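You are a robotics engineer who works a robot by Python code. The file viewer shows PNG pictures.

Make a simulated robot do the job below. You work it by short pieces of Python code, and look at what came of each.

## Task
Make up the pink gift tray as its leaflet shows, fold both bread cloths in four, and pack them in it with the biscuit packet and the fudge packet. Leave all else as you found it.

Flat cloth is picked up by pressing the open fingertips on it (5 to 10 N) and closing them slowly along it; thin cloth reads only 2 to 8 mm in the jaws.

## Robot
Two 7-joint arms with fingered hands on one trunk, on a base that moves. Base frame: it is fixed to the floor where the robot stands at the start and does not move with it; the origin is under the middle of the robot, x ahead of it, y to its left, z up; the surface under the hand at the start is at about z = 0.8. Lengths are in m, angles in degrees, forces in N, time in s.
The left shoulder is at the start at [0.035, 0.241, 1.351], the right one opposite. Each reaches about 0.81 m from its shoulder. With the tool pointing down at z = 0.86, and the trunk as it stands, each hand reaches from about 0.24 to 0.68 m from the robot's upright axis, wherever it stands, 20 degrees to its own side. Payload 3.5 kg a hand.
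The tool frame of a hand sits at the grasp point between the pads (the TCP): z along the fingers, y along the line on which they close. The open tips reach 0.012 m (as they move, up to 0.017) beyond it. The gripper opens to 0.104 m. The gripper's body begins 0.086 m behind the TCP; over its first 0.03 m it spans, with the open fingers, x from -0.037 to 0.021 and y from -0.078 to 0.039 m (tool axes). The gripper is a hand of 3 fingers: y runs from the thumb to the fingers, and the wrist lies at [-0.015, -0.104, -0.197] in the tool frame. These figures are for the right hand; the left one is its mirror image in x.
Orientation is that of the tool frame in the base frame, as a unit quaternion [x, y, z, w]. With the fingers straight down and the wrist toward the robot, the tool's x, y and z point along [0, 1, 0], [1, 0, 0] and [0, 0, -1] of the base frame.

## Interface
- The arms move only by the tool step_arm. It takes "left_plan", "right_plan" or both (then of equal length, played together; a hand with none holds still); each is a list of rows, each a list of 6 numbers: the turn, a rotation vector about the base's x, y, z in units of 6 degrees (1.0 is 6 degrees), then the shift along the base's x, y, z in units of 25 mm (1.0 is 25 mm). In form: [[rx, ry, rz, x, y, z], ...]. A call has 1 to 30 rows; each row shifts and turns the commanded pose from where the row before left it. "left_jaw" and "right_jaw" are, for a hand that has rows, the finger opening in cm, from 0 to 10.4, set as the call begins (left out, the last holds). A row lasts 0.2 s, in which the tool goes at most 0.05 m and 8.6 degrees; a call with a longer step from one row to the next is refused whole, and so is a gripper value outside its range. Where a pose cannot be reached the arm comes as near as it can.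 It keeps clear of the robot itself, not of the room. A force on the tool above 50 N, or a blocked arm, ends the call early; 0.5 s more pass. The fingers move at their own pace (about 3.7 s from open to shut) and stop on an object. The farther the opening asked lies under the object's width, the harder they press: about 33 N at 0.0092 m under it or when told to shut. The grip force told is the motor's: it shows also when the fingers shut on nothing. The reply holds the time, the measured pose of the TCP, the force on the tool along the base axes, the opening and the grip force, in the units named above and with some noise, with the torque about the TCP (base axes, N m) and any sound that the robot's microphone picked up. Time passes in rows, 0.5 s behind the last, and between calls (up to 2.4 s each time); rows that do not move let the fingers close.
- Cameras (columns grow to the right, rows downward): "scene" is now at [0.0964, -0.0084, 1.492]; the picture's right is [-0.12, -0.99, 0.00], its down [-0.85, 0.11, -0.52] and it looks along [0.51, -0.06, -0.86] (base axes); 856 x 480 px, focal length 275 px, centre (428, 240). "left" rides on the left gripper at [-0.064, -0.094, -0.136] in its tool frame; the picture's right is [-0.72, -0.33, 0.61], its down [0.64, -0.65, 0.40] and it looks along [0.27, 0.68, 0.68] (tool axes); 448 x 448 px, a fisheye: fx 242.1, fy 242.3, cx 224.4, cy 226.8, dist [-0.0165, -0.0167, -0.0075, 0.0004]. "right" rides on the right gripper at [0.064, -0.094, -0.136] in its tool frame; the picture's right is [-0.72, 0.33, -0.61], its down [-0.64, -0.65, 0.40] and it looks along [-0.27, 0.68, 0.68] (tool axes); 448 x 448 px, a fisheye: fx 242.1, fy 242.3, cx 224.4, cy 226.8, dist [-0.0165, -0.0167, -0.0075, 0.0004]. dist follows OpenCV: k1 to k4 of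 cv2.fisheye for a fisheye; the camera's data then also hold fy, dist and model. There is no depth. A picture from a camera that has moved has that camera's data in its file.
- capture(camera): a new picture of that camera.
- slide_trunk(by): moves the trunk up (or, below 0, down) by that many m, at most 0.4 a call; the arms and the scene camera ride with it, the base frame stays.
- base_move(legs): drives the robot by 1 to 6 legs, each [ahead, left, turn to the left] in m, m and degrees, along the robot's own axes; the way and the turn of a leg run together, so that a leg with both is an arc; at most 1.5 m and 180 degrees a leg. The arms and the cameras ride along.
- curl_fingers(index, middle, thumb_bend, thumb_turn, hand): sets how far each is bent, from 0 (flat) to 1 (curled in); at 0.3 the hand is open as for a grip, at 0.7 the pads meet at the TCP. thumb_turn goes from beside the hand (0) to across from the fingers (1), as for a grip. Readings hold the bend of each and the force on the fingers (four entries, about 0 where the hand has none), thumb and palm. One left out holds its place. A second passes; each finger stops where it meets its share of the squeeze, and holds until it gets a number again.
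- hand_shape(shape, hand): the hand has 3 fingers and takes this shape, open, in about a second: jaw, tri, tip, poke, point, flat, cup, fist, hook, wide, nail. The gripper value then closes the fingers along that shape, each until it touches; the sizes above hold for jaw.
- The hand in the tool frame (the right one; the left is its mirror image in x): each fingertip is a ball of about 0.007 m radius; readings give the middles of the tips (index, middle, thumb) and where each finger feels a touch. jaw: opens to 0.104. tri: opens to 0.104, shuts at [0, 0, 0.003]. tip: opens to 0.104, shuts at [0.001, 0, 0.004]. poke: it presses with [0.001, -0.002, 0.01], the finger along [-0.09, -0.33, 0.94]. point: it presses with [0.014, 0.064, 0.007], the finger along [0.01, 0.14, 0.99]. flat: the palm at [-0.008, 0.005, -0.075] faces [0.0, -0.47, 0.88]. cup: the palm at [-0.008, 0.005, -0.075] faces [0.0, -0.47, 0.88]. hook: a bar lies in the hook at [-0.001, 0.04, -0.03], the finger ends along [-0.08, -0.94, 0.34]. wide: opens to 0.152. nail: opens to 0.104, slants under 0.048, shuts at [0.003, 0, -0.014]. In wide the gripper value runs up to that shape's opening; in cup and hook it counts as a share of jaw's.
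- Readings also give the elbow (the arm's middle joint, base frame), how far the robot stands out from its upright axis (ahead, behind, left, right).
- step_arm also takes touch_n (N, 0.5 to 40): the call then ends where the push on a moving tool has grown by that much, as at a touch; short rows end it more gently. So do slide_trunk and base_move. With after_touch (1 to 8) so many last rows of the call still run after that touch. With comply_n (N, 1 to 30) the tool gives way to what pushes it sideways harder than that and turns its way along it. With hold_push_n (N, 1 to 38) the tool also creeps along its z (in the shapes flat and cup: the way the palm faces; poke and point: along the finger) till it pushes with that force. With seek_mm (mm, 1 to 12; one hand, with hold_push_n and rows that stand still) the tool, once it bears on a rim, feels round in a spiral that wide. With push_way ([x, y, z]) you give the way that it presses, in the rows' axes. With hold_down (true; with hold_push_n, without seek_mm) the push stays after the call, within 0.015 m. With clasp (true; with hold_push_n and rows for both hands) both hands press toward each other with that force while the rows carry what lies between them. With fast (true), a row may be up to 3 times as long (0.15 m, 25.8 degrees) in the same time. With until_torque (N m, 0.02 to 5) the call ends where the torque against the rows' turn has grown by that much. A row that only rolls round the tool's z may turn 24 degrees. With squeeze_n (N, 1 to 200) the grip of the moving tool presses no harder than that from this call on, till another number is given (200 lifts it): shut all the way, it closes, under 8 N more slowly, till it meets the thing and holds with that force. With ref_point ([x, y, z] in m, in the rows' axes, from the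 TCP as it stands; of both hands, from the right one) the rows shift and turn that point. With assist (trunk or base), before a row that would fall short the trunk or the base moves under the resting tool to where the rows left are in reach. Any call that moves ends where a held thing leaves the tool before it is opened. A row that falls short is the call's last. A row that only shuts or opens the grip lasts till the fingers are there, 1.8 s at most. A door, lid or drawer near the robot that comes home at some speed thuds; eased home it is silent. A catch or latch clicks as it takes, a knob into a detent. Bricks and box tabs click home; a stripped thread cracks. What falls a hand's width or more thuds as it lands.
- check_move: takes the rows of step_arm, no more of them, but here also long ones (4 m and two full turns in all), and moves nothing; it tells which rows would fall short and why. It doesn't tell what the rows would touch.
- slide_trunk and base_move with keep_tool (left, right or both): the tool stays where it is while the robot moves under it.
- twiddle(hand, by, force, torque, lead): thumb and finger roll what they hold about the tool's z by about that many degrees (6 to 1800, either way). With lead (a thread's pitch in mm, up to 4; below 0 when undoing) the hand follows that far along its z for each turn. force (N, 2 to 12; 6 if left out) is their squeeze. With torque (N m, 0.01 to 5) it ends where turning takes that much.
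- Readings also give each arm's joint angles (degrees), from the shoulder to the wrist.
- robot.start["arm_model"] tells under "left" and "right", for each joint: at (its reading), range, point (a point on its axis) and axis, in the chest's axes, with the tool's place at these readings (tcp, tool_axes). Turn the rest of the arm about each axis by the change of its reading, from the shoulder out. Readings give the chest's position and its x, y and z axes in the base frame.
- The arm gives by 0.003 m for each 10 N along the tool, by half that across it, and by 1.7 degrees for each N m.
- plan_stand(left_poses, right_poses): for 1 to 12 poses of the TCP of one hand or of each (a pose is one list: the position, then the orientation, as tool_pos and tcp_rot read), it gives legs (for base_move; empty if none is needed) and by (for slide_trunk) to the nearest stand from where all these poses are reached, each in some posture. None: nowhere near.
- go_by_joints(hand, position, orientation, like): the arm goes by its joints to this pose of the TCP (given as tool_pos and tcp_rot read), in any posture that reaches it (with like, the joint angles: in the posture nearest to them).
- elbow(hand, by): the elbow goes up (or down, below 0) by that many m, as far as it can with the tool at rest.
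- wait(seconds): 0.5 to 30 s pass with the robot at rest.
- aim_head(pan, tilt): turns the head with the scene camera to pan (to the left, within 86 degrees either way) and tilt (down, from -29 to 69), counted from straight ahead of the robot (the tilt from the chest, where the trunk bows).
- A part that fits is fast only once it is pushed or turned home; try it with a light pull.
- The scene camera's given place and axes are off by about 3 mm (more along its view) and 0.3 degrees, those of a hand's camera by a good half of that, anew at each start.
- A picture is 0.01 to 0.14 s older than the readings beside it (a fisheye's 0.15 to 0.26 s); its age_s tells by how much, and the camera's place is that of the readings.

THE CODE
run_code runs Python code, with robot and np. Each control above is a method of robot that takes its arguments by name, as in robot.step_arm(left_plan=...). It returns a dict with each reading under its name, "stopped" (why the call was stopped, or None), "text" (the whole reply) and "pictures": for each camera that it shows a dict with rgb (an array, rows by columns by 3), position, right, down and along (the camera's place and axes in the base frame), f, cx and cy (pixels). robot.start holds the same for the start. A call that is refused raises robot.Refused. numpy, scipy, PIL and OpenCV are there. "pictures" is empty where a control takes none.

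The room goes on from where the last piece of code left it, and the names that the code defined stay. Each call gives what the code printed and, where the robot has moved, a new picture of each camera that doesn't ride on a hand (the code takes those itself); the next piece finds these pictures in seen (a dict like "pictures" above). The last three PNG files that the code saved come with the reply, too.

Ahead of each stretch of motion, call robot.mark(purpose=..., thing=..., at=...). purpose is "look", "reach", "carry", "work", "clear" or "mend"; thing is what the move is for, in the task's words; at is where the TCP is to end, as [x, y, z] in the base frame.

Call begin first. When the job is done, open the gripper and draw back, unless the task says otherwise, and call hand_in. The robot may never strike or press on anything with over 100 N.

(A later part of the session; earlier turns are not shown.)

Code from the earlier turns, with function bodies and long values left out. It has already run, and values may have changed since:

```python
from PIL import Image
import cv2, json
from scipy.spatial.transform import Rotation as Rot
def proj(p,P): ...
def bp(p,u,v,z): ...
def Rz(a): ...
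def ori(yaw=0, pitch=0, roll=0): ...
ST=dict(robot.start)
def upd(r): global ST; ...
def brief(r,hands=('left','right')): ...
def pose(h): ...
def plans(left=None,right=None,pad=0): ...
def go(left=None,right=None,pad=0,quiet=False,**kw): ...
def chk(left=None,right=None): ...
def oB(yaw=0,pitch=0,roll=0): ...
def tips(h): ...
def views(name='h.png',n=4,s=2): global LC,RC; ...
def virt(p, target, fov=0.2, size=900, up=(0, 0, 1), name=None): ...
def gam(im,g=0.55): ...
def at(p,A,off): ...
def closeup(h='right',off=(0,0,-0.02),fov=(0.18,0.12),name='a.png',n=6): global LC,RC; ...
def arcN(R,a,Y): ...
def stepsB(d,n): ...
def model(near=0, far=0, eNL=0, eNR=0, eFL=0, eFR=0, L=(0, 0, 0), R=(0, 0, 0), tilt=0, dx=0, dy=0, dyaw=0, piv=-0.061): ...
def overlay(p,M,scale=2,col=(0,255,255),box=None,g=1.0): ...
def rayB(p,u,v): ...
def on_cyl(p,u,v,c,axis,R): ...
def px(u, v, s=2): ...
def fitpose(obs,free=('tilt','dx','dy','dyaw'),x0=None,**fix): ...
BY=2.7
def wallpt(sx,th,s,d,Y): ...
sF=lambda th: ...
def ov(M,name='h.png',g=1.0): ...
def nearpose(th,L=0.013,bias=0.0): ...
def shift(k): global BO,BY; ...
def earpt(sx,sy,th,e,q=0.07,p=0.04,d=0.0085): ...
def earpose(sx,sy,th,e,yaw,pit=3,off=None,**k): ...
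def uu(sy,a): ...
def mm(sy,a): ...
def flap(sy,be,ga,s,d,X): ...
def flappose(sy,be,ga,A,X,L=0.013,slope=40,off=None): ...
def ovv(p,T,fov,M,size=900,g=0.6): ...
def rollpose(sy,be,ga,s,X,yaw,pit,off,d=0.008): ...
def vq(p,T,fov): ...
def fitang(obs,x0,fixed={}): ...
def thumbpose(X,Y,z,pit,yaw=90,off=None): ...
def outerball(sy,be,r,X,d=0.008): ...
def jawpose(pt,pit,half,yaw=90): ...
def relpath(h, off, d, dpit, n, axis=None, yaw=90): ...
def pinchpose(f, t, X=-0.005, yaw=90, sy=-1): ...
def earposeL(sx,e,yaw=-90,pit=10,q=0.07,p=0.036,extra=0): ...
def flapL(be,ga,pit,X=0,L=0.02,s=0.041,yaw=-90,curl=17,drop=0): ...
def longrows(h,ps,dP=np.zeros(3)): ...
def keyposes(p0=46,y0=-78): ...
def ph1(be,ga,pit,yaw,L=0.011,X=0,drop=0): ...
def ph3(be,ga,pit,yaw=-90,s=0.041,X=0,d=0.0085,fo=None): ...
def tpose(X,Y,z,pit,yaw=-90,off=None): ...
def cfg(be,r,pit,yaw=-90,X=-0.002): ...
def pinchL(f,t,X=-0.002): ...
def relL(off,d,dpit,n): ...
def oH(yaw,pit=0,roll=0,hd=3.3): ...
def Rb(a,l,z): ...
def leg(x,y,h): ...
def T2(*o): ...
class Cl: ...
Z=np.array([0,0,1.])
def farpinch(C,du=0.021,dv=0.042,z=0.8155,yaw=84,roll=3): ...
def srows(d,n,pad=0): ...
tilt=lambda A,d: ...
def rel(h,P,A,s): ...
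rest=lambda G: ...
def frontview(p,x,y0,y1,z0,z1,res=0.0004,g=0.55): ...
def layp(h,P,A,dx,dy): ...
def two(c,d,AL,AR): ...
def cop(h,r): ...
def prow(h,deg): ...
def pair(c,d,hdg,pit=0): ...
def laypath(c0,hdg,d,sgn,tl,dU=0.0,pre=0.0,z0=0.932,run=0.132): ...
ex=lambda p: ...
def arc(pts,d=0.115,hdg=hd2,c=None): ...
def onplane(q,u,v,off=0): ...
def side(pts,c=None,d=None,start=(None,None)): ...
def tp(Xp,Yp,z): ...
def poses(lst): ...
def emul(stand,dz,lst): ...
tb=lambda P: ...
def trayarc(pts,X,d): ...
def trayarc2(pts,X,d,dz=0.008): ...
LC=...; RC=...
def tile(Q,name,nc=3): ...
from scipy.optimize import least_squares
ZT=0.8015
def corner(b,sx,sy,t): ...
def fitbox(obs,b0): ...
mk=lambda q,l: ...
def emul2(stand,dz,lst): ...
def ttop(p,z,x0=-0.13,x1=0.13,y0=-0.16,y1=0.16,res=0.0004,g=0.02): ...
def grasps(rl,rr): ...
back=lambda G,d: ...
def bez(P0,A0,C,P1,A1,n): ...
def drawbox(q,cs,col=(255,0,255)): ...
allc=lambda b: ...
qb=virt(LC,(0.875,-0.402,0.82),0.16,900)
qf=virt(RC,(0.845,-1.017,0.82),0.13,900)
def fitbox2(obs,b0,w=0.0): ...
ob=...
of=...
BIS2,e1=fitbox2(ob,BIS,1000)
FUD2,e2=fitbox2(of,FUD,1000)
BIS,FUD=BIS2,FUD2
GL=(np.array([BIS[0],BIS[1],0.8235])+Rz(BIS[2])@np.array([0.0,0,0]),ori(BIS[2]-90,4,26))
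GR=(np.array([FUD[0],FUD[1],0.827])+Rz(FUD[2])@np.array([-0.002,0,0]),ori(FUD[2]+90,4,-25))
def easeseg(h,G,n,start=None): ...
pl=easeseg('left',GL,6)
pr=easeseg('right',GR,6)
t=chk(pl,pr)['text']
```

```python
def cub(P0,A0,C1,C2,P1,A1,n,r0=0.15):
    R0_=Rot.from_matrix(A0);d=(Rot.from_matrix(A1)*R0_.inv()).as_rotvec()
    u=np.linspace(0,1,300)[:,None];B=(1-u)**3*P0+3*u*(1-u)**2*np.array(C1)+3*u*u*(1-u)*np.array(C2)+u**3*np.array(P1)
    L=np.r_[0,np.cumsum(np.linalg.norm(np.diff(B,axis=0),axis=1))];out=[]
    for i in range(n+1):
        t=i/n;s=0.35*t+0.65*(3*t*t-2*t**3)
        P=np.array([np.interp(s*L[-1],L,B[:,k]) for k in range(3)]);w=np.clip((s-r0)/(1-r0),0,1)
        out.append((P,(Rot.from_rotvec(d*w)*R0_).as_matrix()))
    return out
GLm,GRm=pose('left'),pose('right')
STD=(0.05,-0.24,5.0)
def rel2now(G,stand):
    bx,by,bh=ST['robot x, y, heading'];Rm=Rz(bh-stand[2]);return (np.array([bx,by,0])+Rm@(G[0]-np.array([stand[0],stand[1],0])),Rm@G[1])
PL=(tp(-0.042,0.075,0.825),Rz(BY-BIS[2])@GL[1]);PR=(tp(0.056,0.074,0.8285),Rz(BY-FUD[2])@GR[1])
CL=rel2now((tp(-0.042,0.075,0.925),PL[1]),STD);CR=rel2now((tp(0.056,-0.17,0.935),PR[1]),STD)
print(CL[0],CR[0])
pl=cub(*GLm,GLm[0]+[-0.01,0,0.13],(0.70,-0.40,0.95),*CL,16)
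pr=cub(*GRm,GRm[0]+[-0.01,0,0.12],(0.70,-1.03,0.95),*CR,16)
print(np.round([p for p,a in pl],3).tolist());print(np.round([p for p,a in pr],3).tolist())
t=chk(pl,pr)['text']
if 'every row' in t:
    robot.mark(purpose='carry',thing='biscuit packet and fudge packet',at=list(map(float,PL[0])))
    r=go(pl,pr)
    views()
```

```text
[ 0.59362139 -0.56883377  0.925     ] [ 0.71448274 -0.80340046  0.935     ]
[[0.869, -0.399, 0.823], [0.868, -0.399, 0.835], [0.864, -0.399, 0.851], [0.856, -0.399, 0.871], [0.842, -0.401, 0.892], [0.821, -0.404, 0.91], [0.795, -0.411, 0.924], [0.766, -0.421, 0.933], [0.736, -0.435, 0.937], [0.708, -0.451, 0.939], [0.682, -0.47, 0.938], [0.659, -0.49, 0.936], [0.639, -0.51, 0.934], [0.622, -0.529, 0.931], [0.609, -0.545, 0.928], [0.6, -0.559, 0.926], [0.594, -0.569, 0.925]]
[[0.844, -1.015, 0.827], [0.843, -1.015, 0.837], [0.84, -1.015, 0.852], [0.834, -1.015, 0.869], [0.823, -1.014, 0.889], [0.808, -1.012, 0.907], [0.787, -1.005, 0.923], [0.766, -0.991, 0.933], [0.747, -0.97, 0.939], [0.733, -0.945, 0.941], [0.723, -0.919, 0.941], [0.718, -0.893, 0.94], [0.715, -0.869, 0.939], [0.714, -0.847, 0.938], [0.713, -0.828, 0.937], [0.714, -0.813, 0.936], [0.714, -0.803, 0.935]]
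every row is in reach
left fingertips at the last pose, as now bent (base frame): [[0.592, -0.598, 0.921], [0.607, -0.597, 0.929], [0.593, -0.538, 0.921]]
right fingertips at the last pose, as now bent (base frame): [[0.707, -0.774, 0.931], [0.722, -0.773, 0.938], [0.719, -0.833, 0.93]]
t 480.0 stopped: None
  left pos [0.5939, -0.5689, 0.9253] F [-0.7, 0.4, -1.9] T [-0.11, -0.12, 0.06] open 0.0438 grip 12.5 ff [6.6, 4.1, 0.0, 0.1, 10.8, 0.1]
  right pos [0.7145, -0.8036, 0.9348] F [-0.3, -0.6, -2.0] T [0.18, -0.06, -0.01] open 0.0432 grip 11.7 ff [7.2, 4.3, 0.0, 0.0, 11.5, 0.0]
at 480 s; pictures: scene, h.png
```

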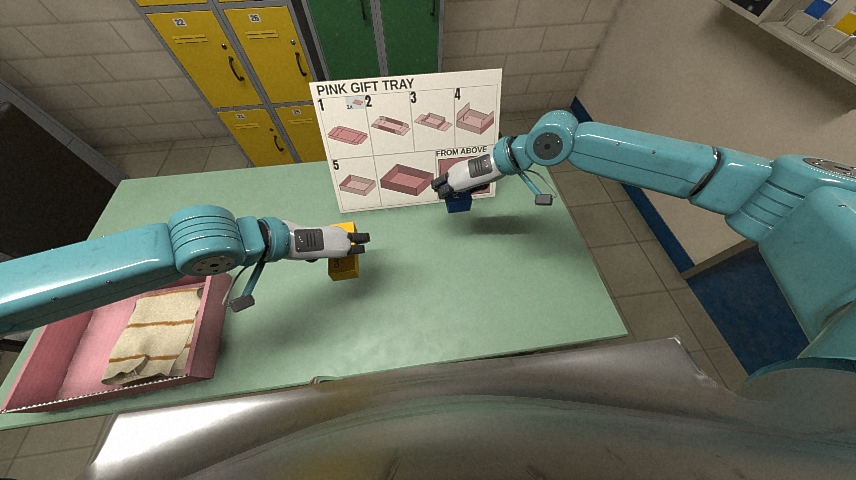

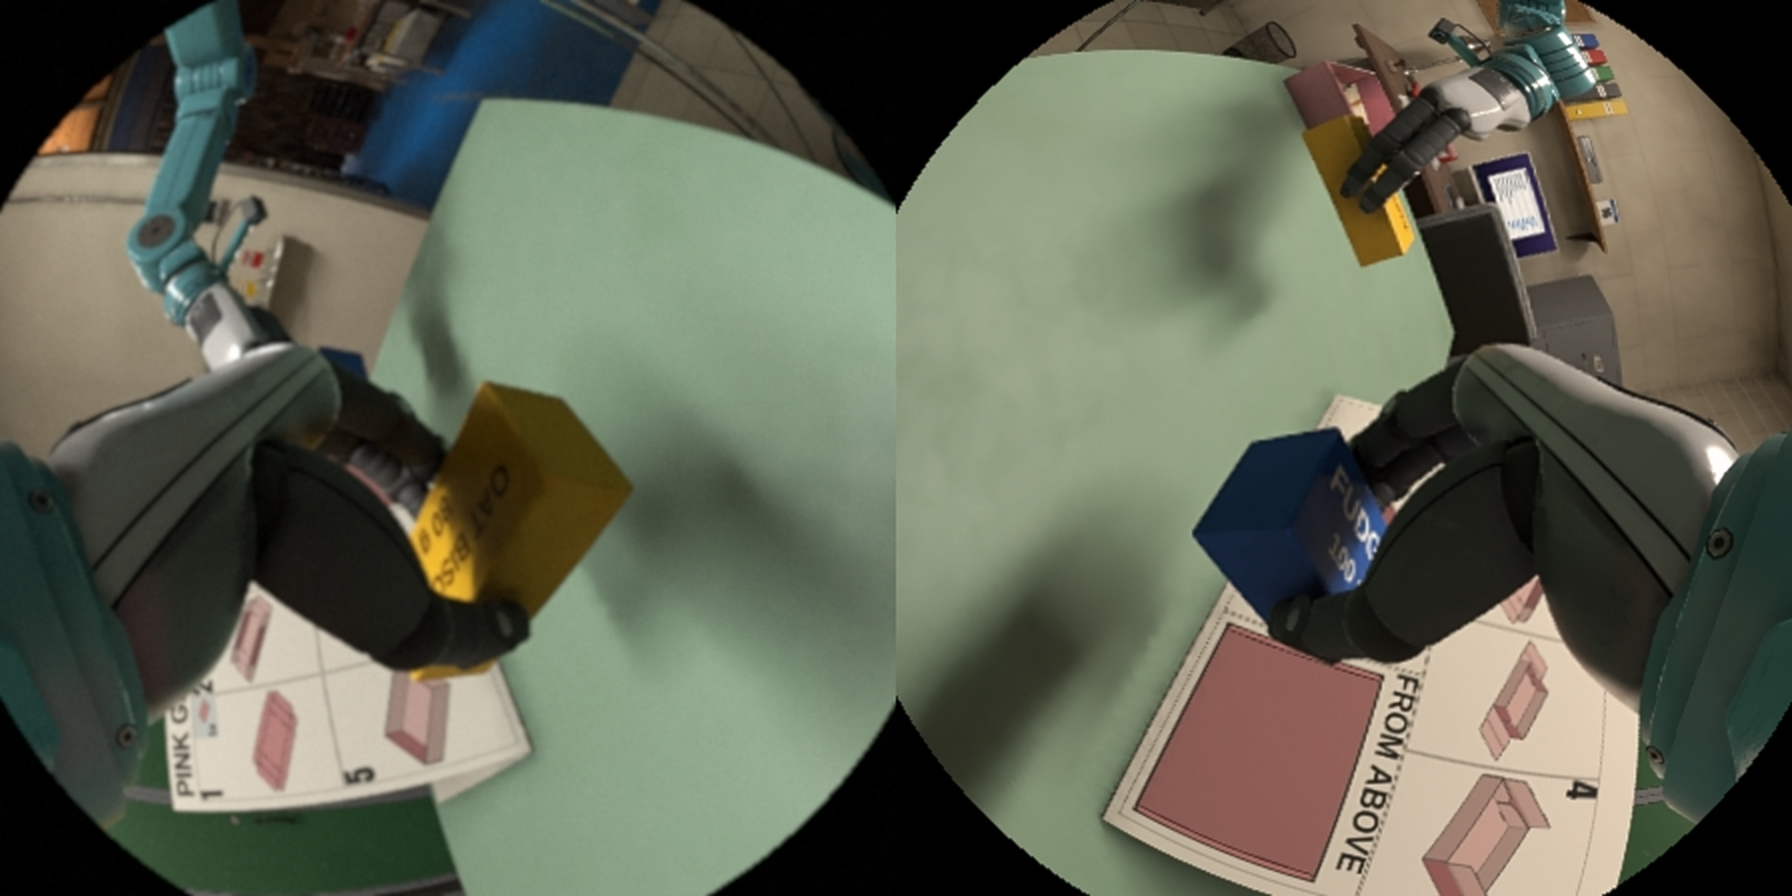

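```python
robot.mark(purpose='carry',thing='biscuit packet and fudge packet',at=list(map(float,PL[0])))
r=upd(robot.base_move(legs=[leg(*STD)]));brief(r,['left','right'])
print(r['stopped'],ST['robot x, y, heading'],tb(pose('left')[0]))
views()
```

```text
t 483.2 stopped: None
  left pos [0.4303, -0.0863, 0.9253] F [-0.7, -0.8, -1.5] T [0.05, -0.11, 0.11] open 0.0441 grip 12.4 ff [7.0, 4.4, 0.1, 0.0, 11.5, 0.0]
  right pos [0.5578, -0.3176, 0.935] F [0.1, -0.5, -1.7] T [0.13, -0.02, 0.0] open 0.0429 grip 11.6 ff [6.6, 4.3, 0.1, 0.0, 11.1, 0.0]
None [0.047, -0.2431, 4.7] [-0.047  0.069  0.925]
at 483 s; pictures: scene, h.png
```

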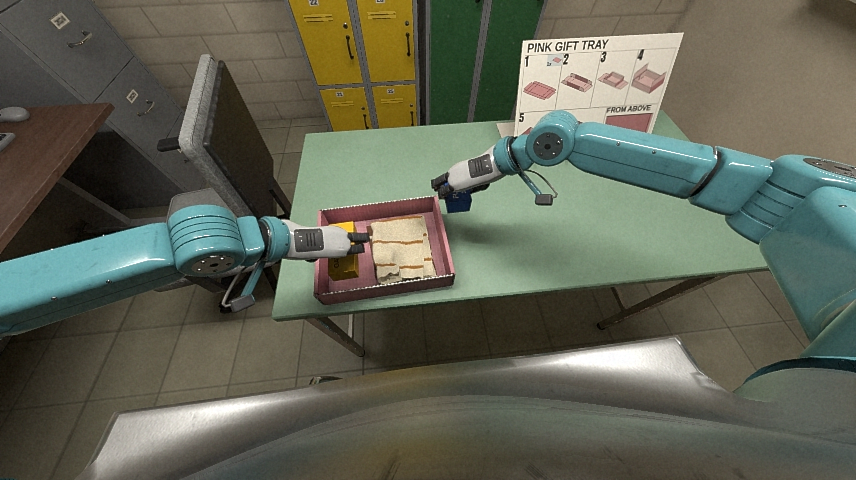

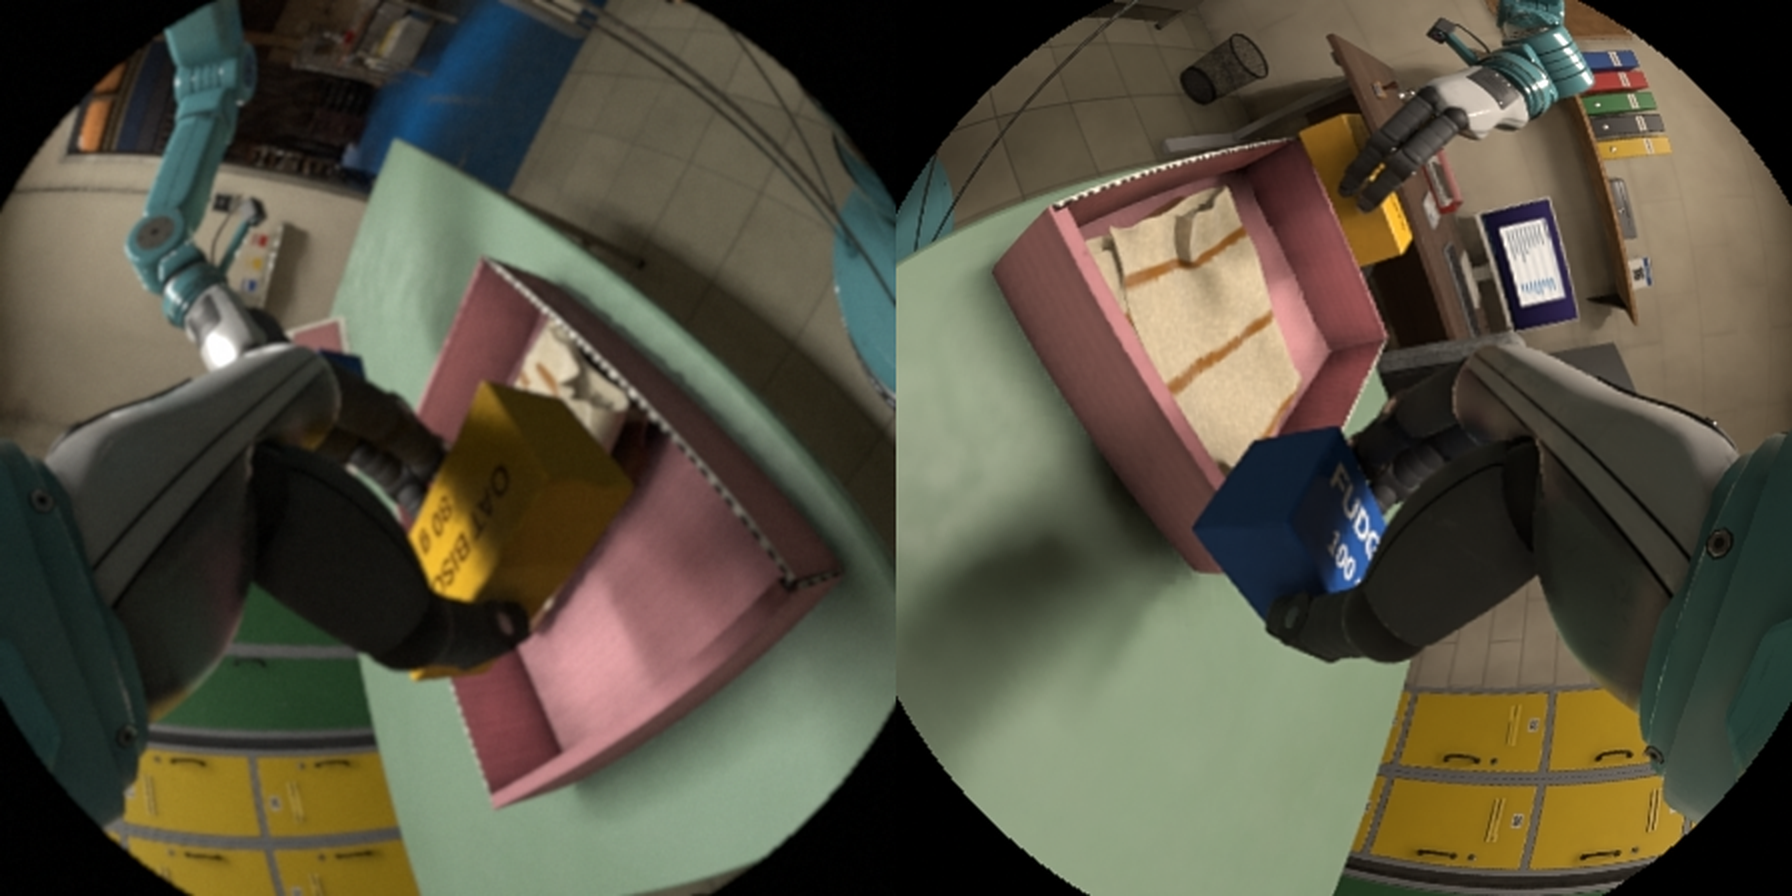

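```python
def inhand(b,Gm,h):
    P,A=pose(h);return {k:P+A@Gm[1].T@(v-Gm[0]) for k,v in allc(b).items()}
trayc={(sx,sy,t):tp(0.103 if sx>0 else -0.108,sy*0.134,0.865 if t else 0.803) for sx in (1,-1) for sy in (1,-1) for t in (0,1)}
q=virt(LC,tp(-0.02,0.06,0.86),0.36,1000)
q=drawbox(drawbox(q,inhand(BIS,GLm,'left')),trayc,(0,255,255))
q2=virt(RC,tp(-0.02,0.04,0.87),0.36,1000)
q2=drawbox(drawbox(drawbox(q2,inhand(BIS,GLm,'left')),trayc,(0,255,255)),inhand(FUD,GRm,'right'))
tile([q,q2],'b.png',2)
print({k:np.round(tb(v),4).tolist() for k,v in inhand(BIS,GLm,'left').items()})
```

```text
{(1, 1, 0): [0.008, 0.092, 0.903], (1, 1, 1): [0.008, 0.092, 0.936], (1, -1, 0): [0.008, 0.043, 0.904], (1, -1, 1): [0.008, 0.043, 0.936], (-1, 1, 0): [-0.102, 0.093, 0.903], (-1, 1, 1): [-0.102, 0.093, 0.936], (-1, -1, 0): [-0.102, 0.044, 0.904], (-1, -1, 1): [-0.102, 0.044, 0.936]}
at 483 s; pictures: b.png
```

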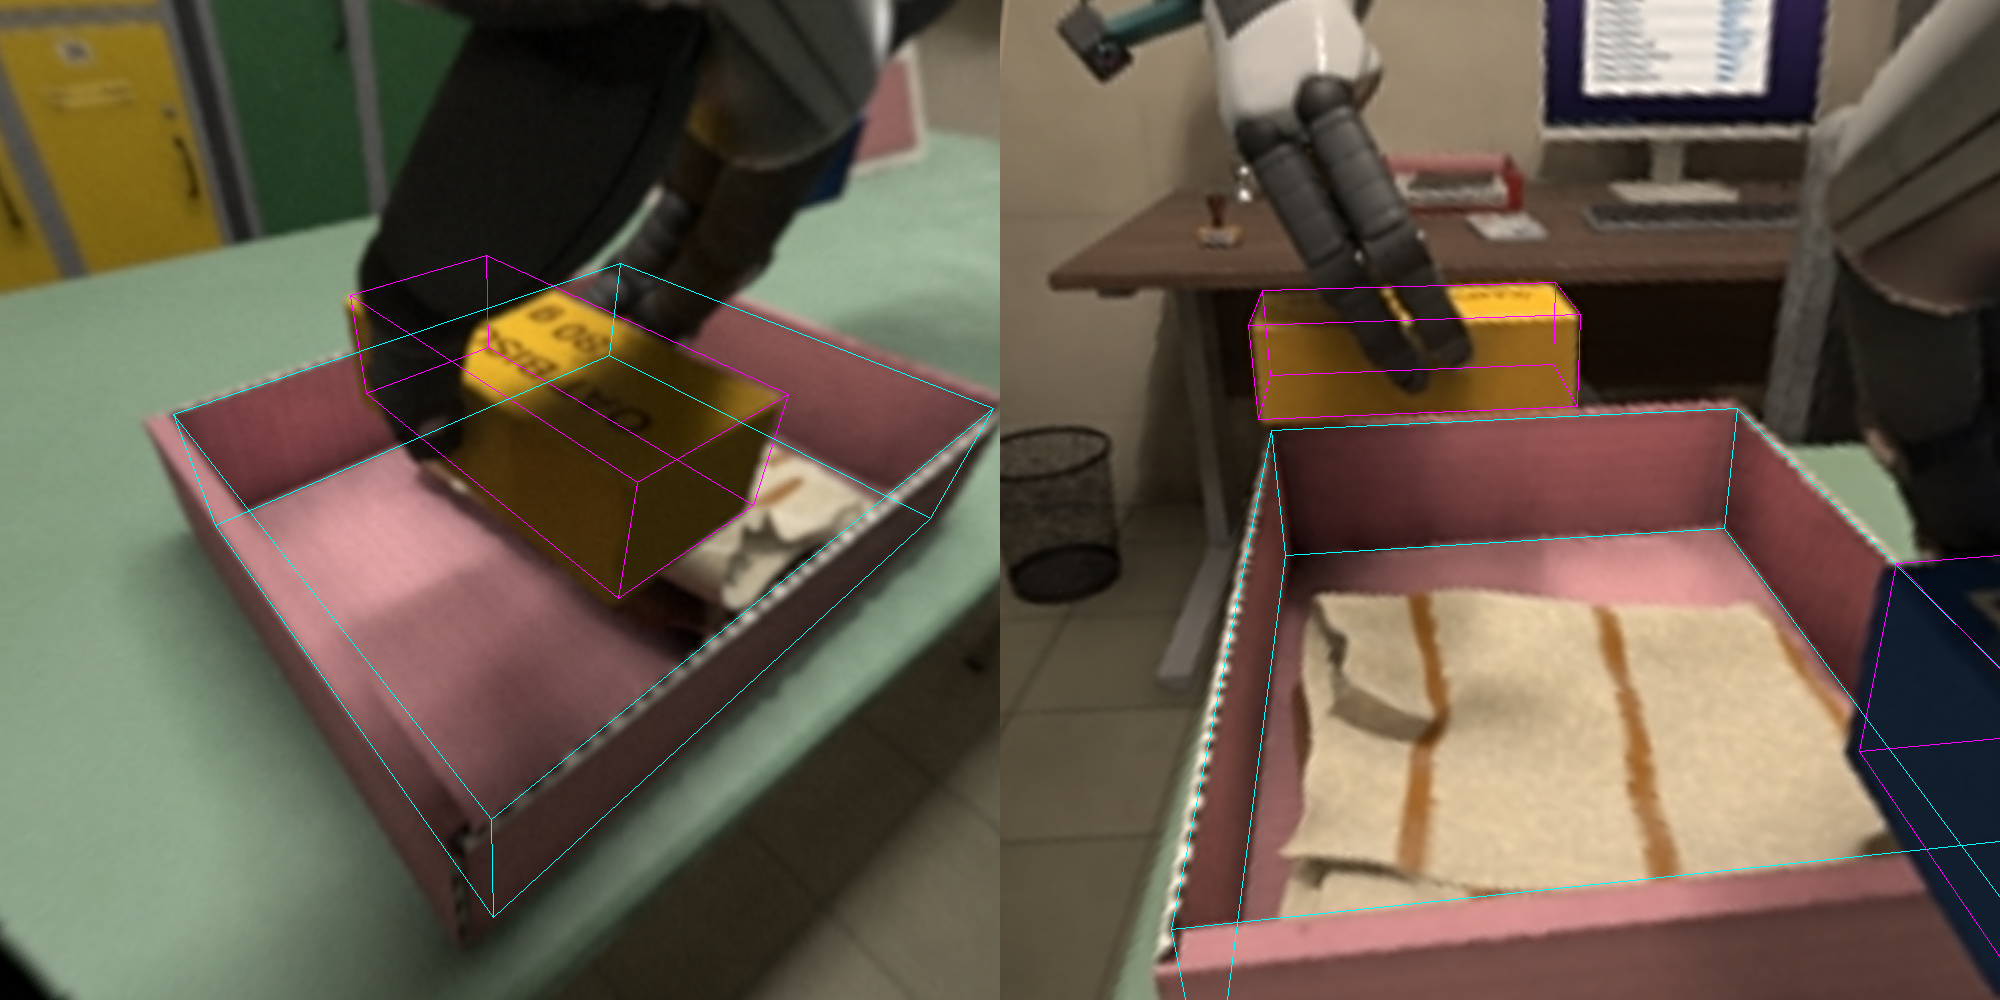

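```python
PL=(tp(-0.0425,0.0755,0.825),PL[1])
P0,A0=pose('left')
pl=cub(P0,A0,PL[0]+Z*0.085,PL[0]+Z*0.06,PL[0]+Z*0.008,PL[1],7,r0=0)
t=chk(pl,None)['text']
if 'every row' in t:
    robot.mark(purpose='carry',thing='biscuit packet',at=list(map(float,PL[0])))
    r=go(pl,None)
    F=np.array(r['left_contact_force'])
    if r['stopped'] is None and np.linalg.norm(F-[-0.7,-0.8,-1.5])<2.0:
        r=upd(robot.step_arm(left_plan=[[0,0,0,0,0,-0.1]]*4,touch_n=3));brief(r,['left'])
    print(tb(pose('left')[0]))
    views()
```

```text
every row is in reach
left fingertips at the last pose, as now bent (base frame): [[0.433, -0.108, 0.829], [0.448, -0.107, 0.837], [0.432, -0.048, 0.829]]
t 485.0 stopped: None
  left pos [0.4339, -0.0791, 0.833] F [-1.0, -0.1, -1.4] T [-0.02, -0.14, 0.12] open 0.0441 grip 11.9 ff [7.0, 4.4, 0.0, 0.1, 11.4, 0.0]
t 486.5 stopped: stopped in row 4 (left hand): the force on the tool changed by as much as was asked; the commanded pose now lies on the row's line, as far along as the tool got
  left pos [0.4339, -0.0795, 0.8271] F [-1.2, -0.6, -0.4] T [0.08, -0.11, 0.16] open 0.0432 grip 11.5 ff [6.2, 4.8, 0.0, 0.1, 11.2, 0.0]
[-0.043  0.075  0.827]
at 486 s; pictures: scene, h.png
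```

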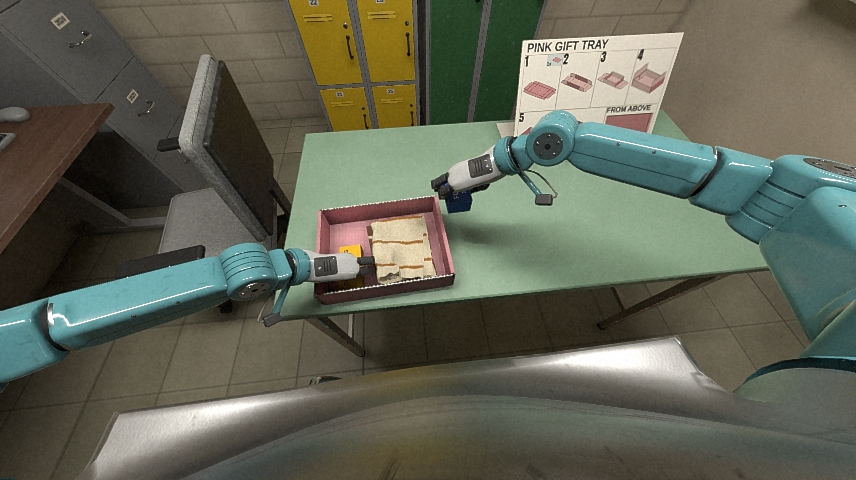

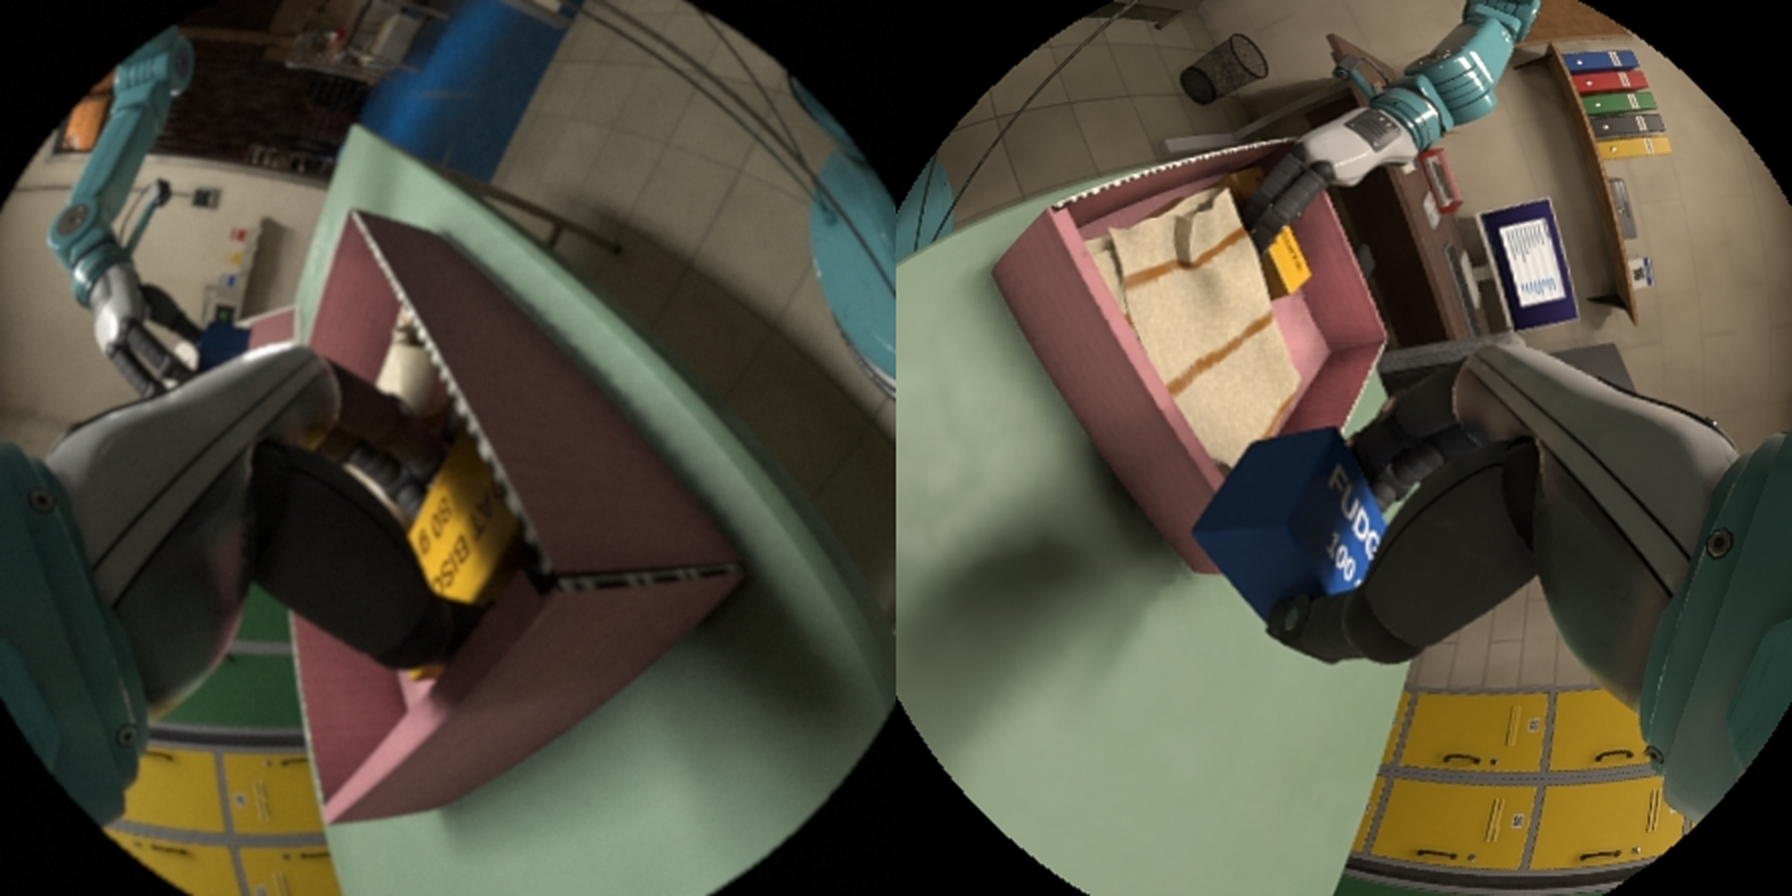

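```python
BISP=inhand(BIS,GLm,'left')
cR=GRm[1].T@(np.array([FUD[0],FUD[1],ZT])-GRm[0])   # packet's bottom middle in the tool frame
AR=Rz(BY-FUD[2])@GRm[1]
PR=(tp(0.0575,0.0725,0.8045)-AR@cR,AR);print(tb(PR[0]))
P0,A0=pose('left');P1,A1=pose('right')
END_L=np.array([0.41,0.12,0.97])
pl=cub(P0,A0,P0+Z*0.13,P0+[-0.01,0.03,0.145],END_L,A0,14)
pr=[(P1,A1)]*5+cub(P1,A1,P1+[-0.005,0.08,0.005],PR[0]+[0,-0.06,0.11],PR[0]+Z*0.088,AR,11,r0=0)
pl=pl+[pl[-1]]*(len(pr)-len(pl))
print([round(float(np.linalg.norm(a[0]-b[0])),3) for a,b in zip(pl,pr)])
t=chk(pl,pr)['text']
if 'every row' in t:
    robot.mark(purpose='clear',thing='biscuit packet',at=list(map(float,END_L)))
    r=upd(robot.step_arm(left_plan=[[0]*6],left_jaw=5.8));brief(r,['left'])
    if r['left_opening']>0.054 and r['left_grasp_force']<1.5:
        robot.mark(purpose='carry',thing='fudge packet',at=list(map(float,PR[0])))
        r=go(pl,pr)
    views()
```

```text
[0.055 0.072 0.83 ]
[0.289, 0.286, 0.281, 0.277, 0.276, 0.281, 0.285, 0.291, 0.296, 0.296, 0.292, 0.285, 0.276, 0.266, 0.255, 0.24, 0.231]
every row is in reach
left fingertips at the last pose, as now bent (base frame): [[0.409, 0.091, 0.965], [0.424, 0.093, 0.973], [0.408, 0.151, 0.965]]
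right fingertips at the last pose, as now bent (base frame): [[0.523, -0.041, 0.914], [0.538, -0.039, 0.921], [0.538, -0.1, 0.914]]
t 487.6 stopped: None
  left pos [0.4341, -0.0795, 0.827] F [-1.1, -0.2, -0.3] T [0.02, -0.13, 0.11] open 0.058 grip 0.0 ff [0.1, 0.1, 0.0, 0.1, 0.0, 0.0]
  >> left_mean force: [-1.13, -0.47, -0.2]
  >> right_mean force: [-0.24, -0.54, -2.02]
t 491.2 stopped: None
  left pos [0.41, 0.12, 0.9697] F [-1.2, -0.9, -0.6] T [0.08, -0.18, 0.16] open 0.0583 grip 0.0 ff [0.0, 0.1, 0.0, 0.0, 0.1, 0.0]
  right pos [0.5312, -0.0698, 0.9183] F [-0.3, -0.7, -1.7] T [0.19, -0.04, -0.01] open 0.0426 grip 11.8 ff [7.0, 3.6, 0.0, 0.0, 10.8, 0.0]
at 491 s; pictures: scene, h.png
```

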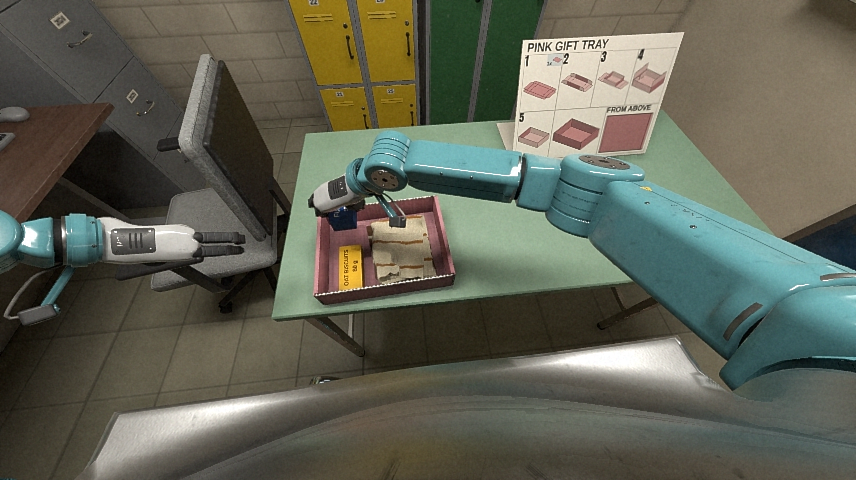

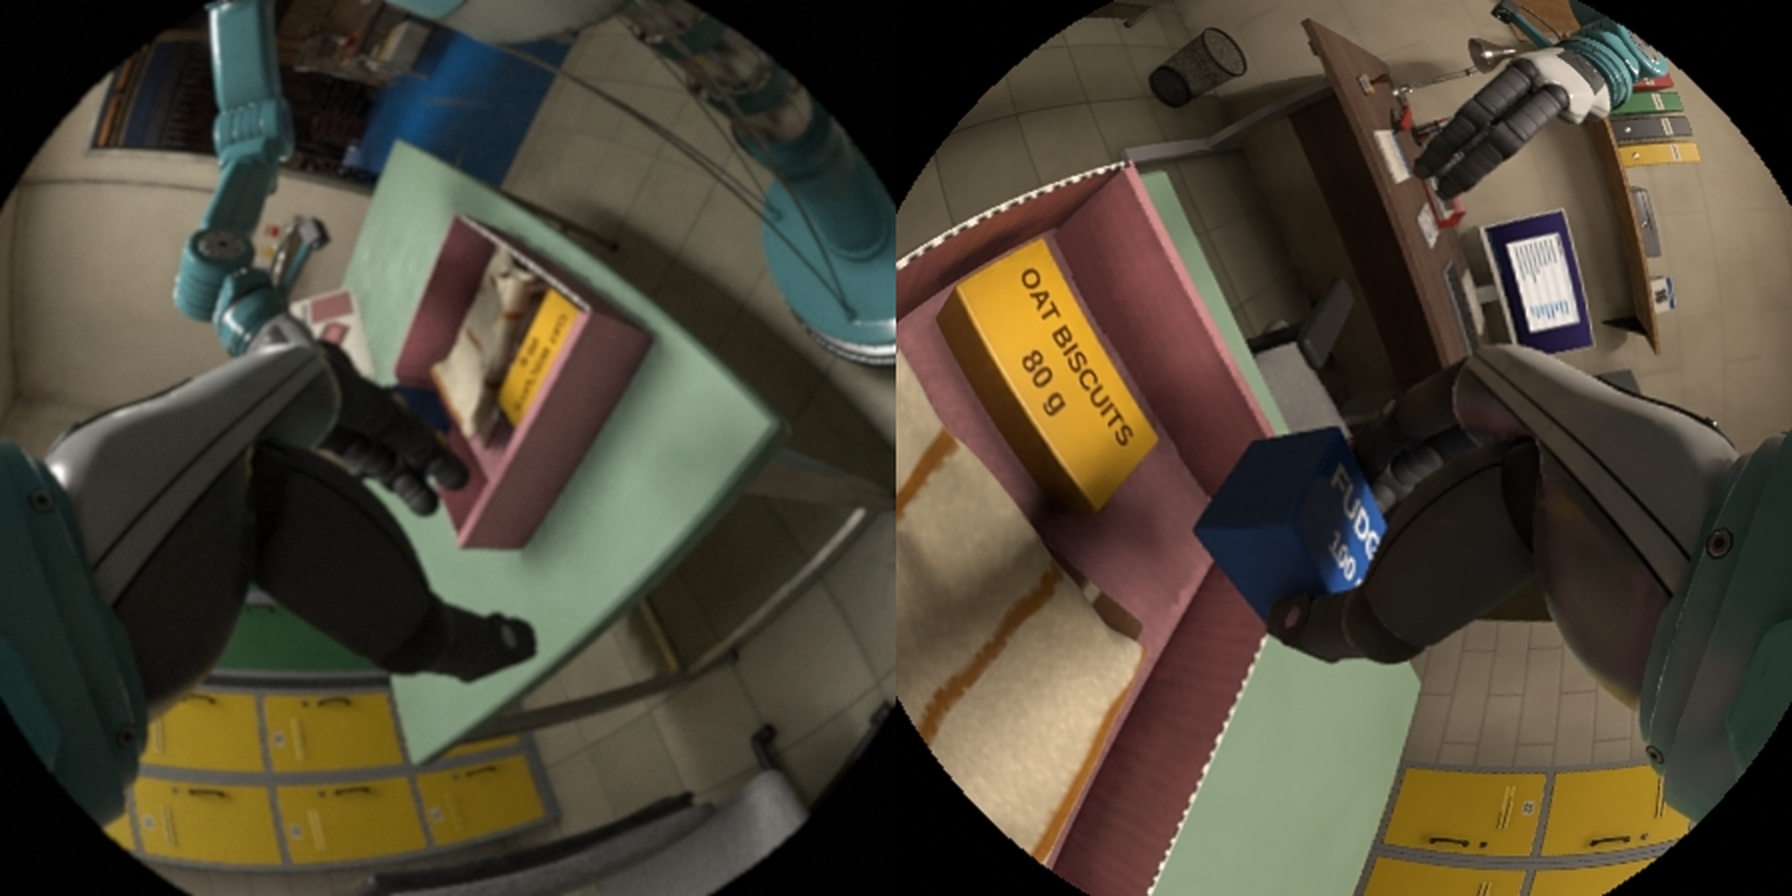

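```python
q=virt(RC,tp(0.03,0.07,0.86),0.28,1100)
q=drawbox(drawbox(drawbox(q,BISP),trayc,(0,255,255)),inhand(FUD,GRm,'right'))
q3=virt(LC,tp(0.05,0.08,0.92),0.25,1100)
q3=drawbox(drawbox(q3,trayc,(0,255,255)),inhand(FUD,GRm,'right'))
tile([q,q3],'b.png',2)
print({k:np.round(tb(v),4).tolist() for k,v in inhand(FUD,GRm,'right').items()})
```

```text
{(1, 1, 0): [0.093, 0.097, 0.893], (1, 1, 1): [0.092, 0.097, 0.93], (1, -1, 0): [0.092, 0.048, 0.893], (1, -1, 1): [0.092, 0.048, 0.93], (-1, 1, 0): [0.022, 0.097, 0.893], (-1, 1, 1): [0.022, 0.097, 0.93], (-1, -1, 0): [0.022, 0.049, 0.893], (-1, -1, 1): [0.022, 0.049, 0.93]}
at 491 s; pictures: none, as the robot has not moved
```

```python
Image.fromarray(q['rgb']).save('c.png');Image.fromarray(q3['rgb']).resize((700,700)).save('d.png')
```

```text
at 491 s; pictures: c.png, d.png
```

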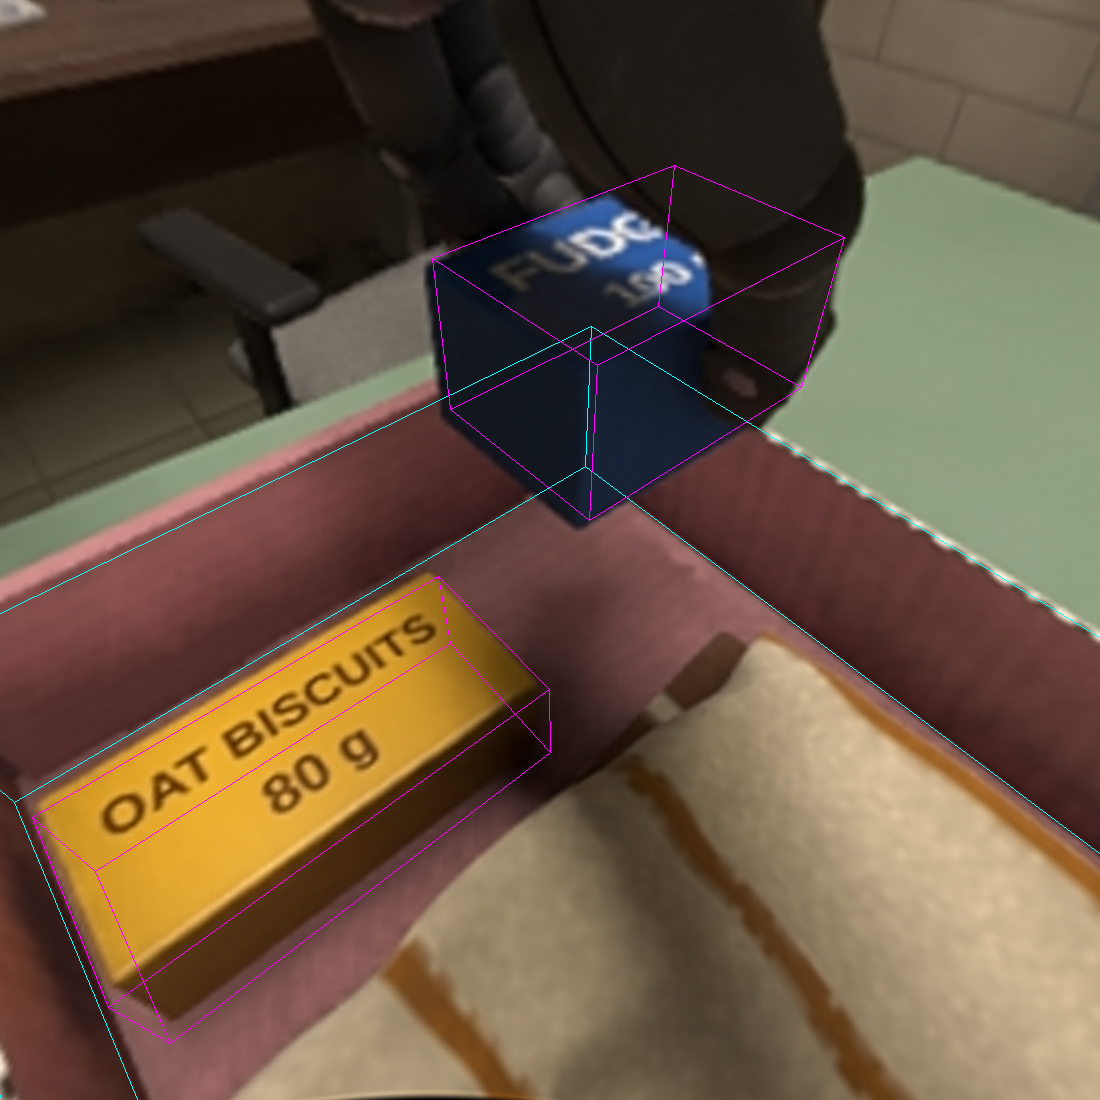

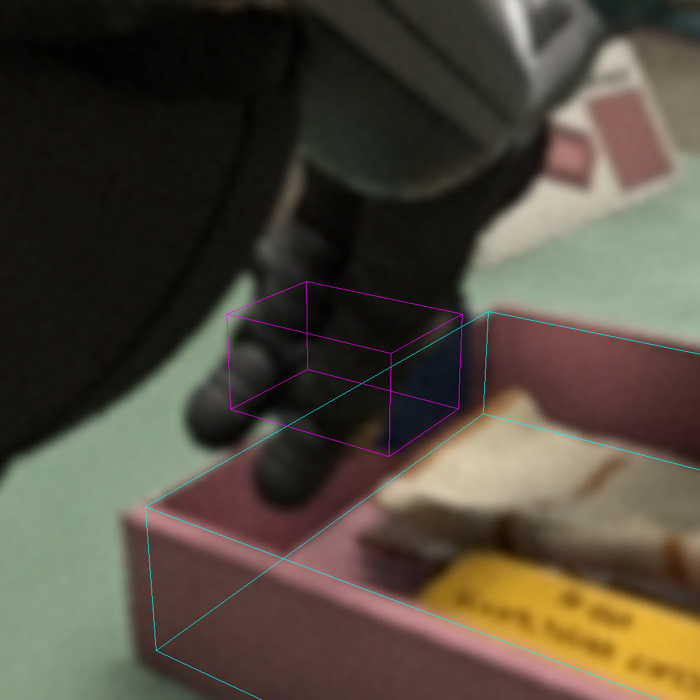

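```python
PR=(PR[0]+Rz(BY)@np.array([0.001,0.0005,0]),PR[1])
P0,A0=pose('right');F0=np.array(ST['right_contact_force'])
pr=easeseg('right',(PR[0]+Z*0.007,PR[1]),7)
t=chk(None,pr)['text']
if 'every row' in t:
    robot.mark(purpose='carry',thing='fudge packet',at=list(map(float,PR[0])))
    r=go(None,pr)
    F=np.array(r['right_contact_force'])
    if r['stopped'] is None and np.linalg.norm(F-F0)<2.0:
        r=upd(robot.step_arm(right_plan=[[0,0,0,0,0,-0.1]]*4,touch_n=3));brief(r,['right'])
    print(tb(pose('right')[0]))
    views()
```

```text
every row is in reach
right fingertips at the last pose, as now bent (base frame): [[0.524, -0.041, 0.833], [0.54, -0.039, 0.839], [0.539, -0.1, 0.833]]
t 493.0 stopped: None
  right pos [0.5327, -0.0699, 0.8374] F [-0.6, 0.0, -1.6] T [0.1, -0.09, -0.05] open 0.0426 grip 12.4 ff [7.1, 3.6, 0.1, 0.0, 10.7, 0.0]
t 494.5 stopped: stopped in row 4 (right hand): the force on the tool changed by as much as was asked; the commanded pose now lies on the row's line, as far along as the tool got
  right pos [0.5329, -0.0698, 0.83] F [-0.3, -0.2, 0.1] T [0.07, -0.02, -0.02] open 0.0432 grip 11.8 ff [7.2, 4.4, 0.0, 0.0, 11.5, 0.0]
[0.057 0.072 0.83 ]
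at 494 s; pictures: scene, h.png
```

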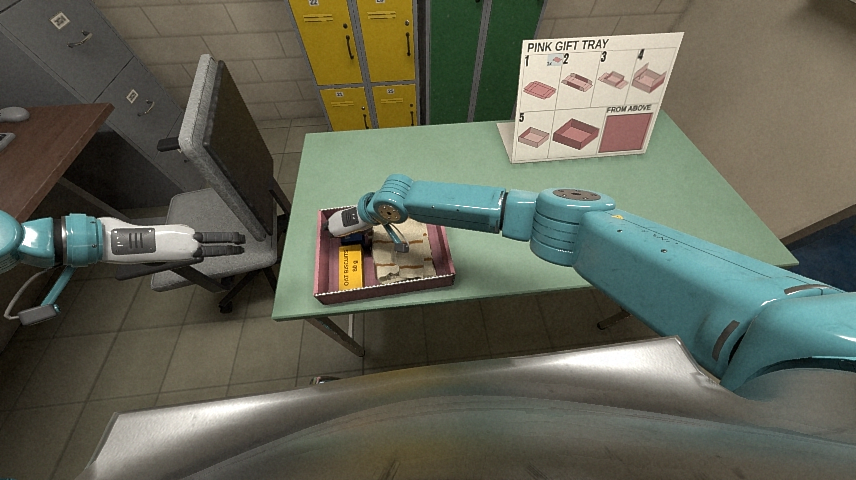

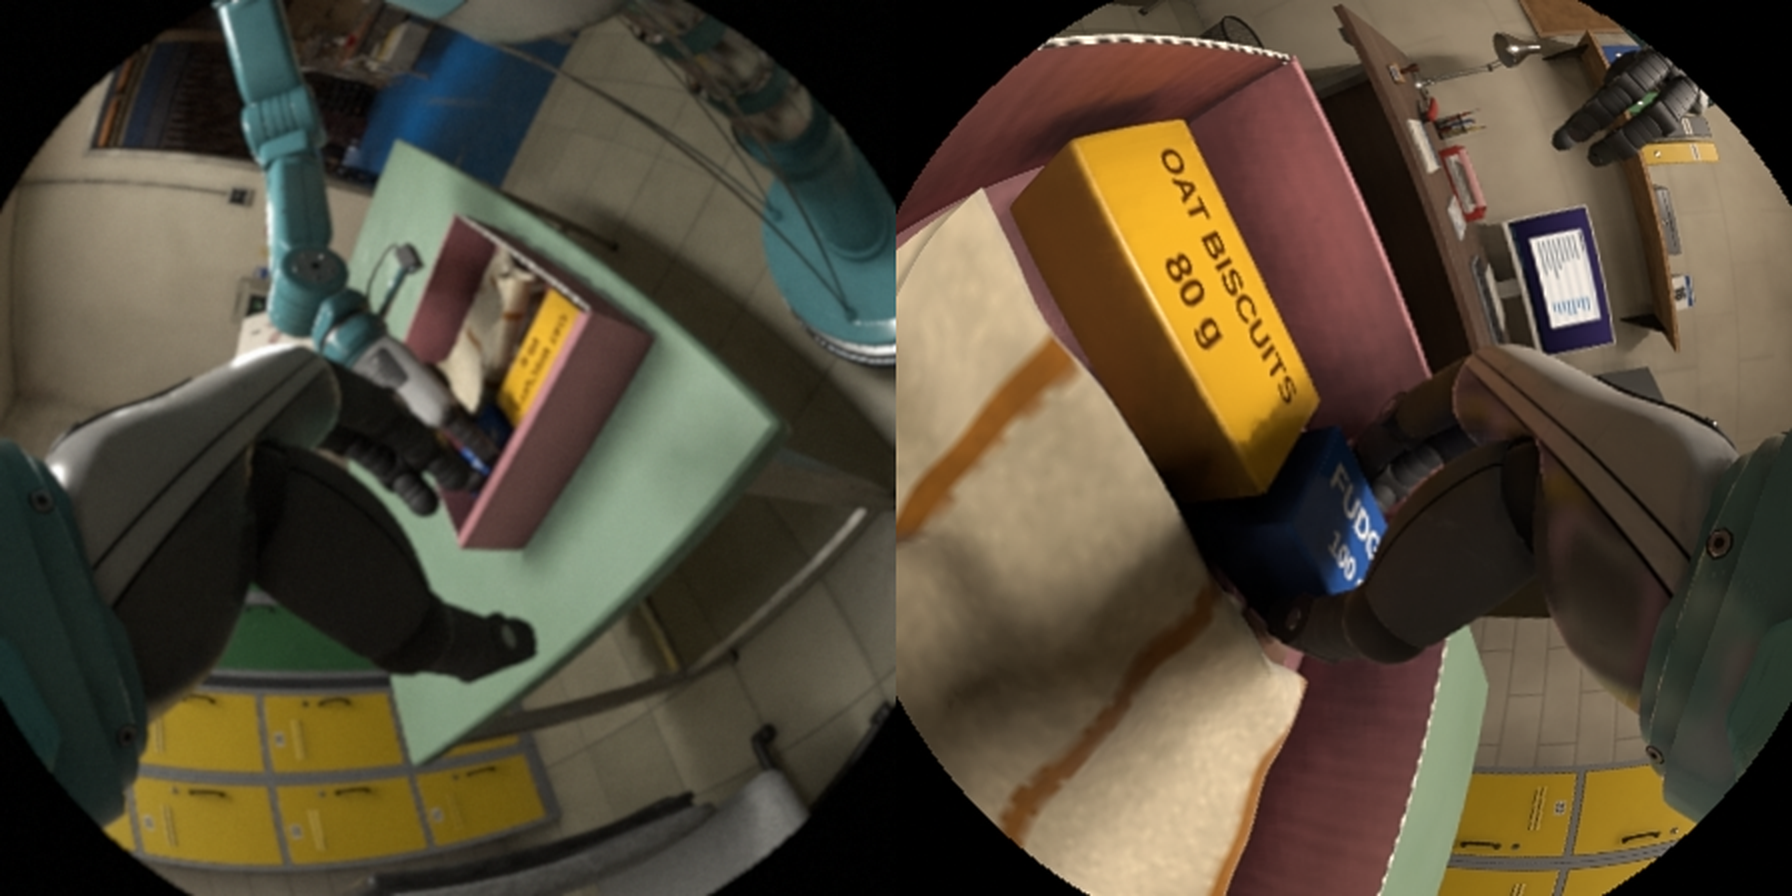

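```python
FUDP=inhand(FUD,GRm,'right')
P1,A1=pose('right');END_R=np.array([0.53,-0.26,0.99])
pr=cub(P1,A1,P1+Z*0.13,P1+[0,-0.04,0.16],END_R,A1,13)
t=chk(None,pr)['text']
if 'every row' in t:
    robot.mark(purpose='clear',thing='fudge packet',at=list(map(float,END_R)))
    r=upd(robot.step_arm(right_plan=[[0]*6],right_jaw=5.7));brief(r,['right'])
    if r['right_opening']>0.053 and r['right_grasp_force']<1.5:
        r=go(None,pr)
    views()
```

```text
every row is in reach
right fingertips at the last pose, as now bent (base frame): [[0.522, -0.231, 0.986], [0.537, -0.229, 0.993], [0.536, -0.29, 0.985]]
t 495.6 stopped: None
  right pos [0.5329, -0.0697, 0.8301] F [-0.4, -0.1, -0.3] T [0.08, -0.05, -0.03] open 0.0557 grip 0.0 ff [0.0, 0.0, 0.0, 0.0, 0.0, 0.0]
  >> left_mean force: [-1.39, -0.9, -0.68]
  >> right_mean force: [-0.27, -0.34, -0.17]
t 498.6 stopped: None
  right pos [0.53, -0.2605, 0.9908] F [0.0, -0.4, -0.7] T [0.15, -0.01, 0.0] open 0.0557 grip 0.0 ff [0.1, 0.0, 0.0, 0.1, 0.0, 0.0]
at 499 s; pictures: scene, h.png
```

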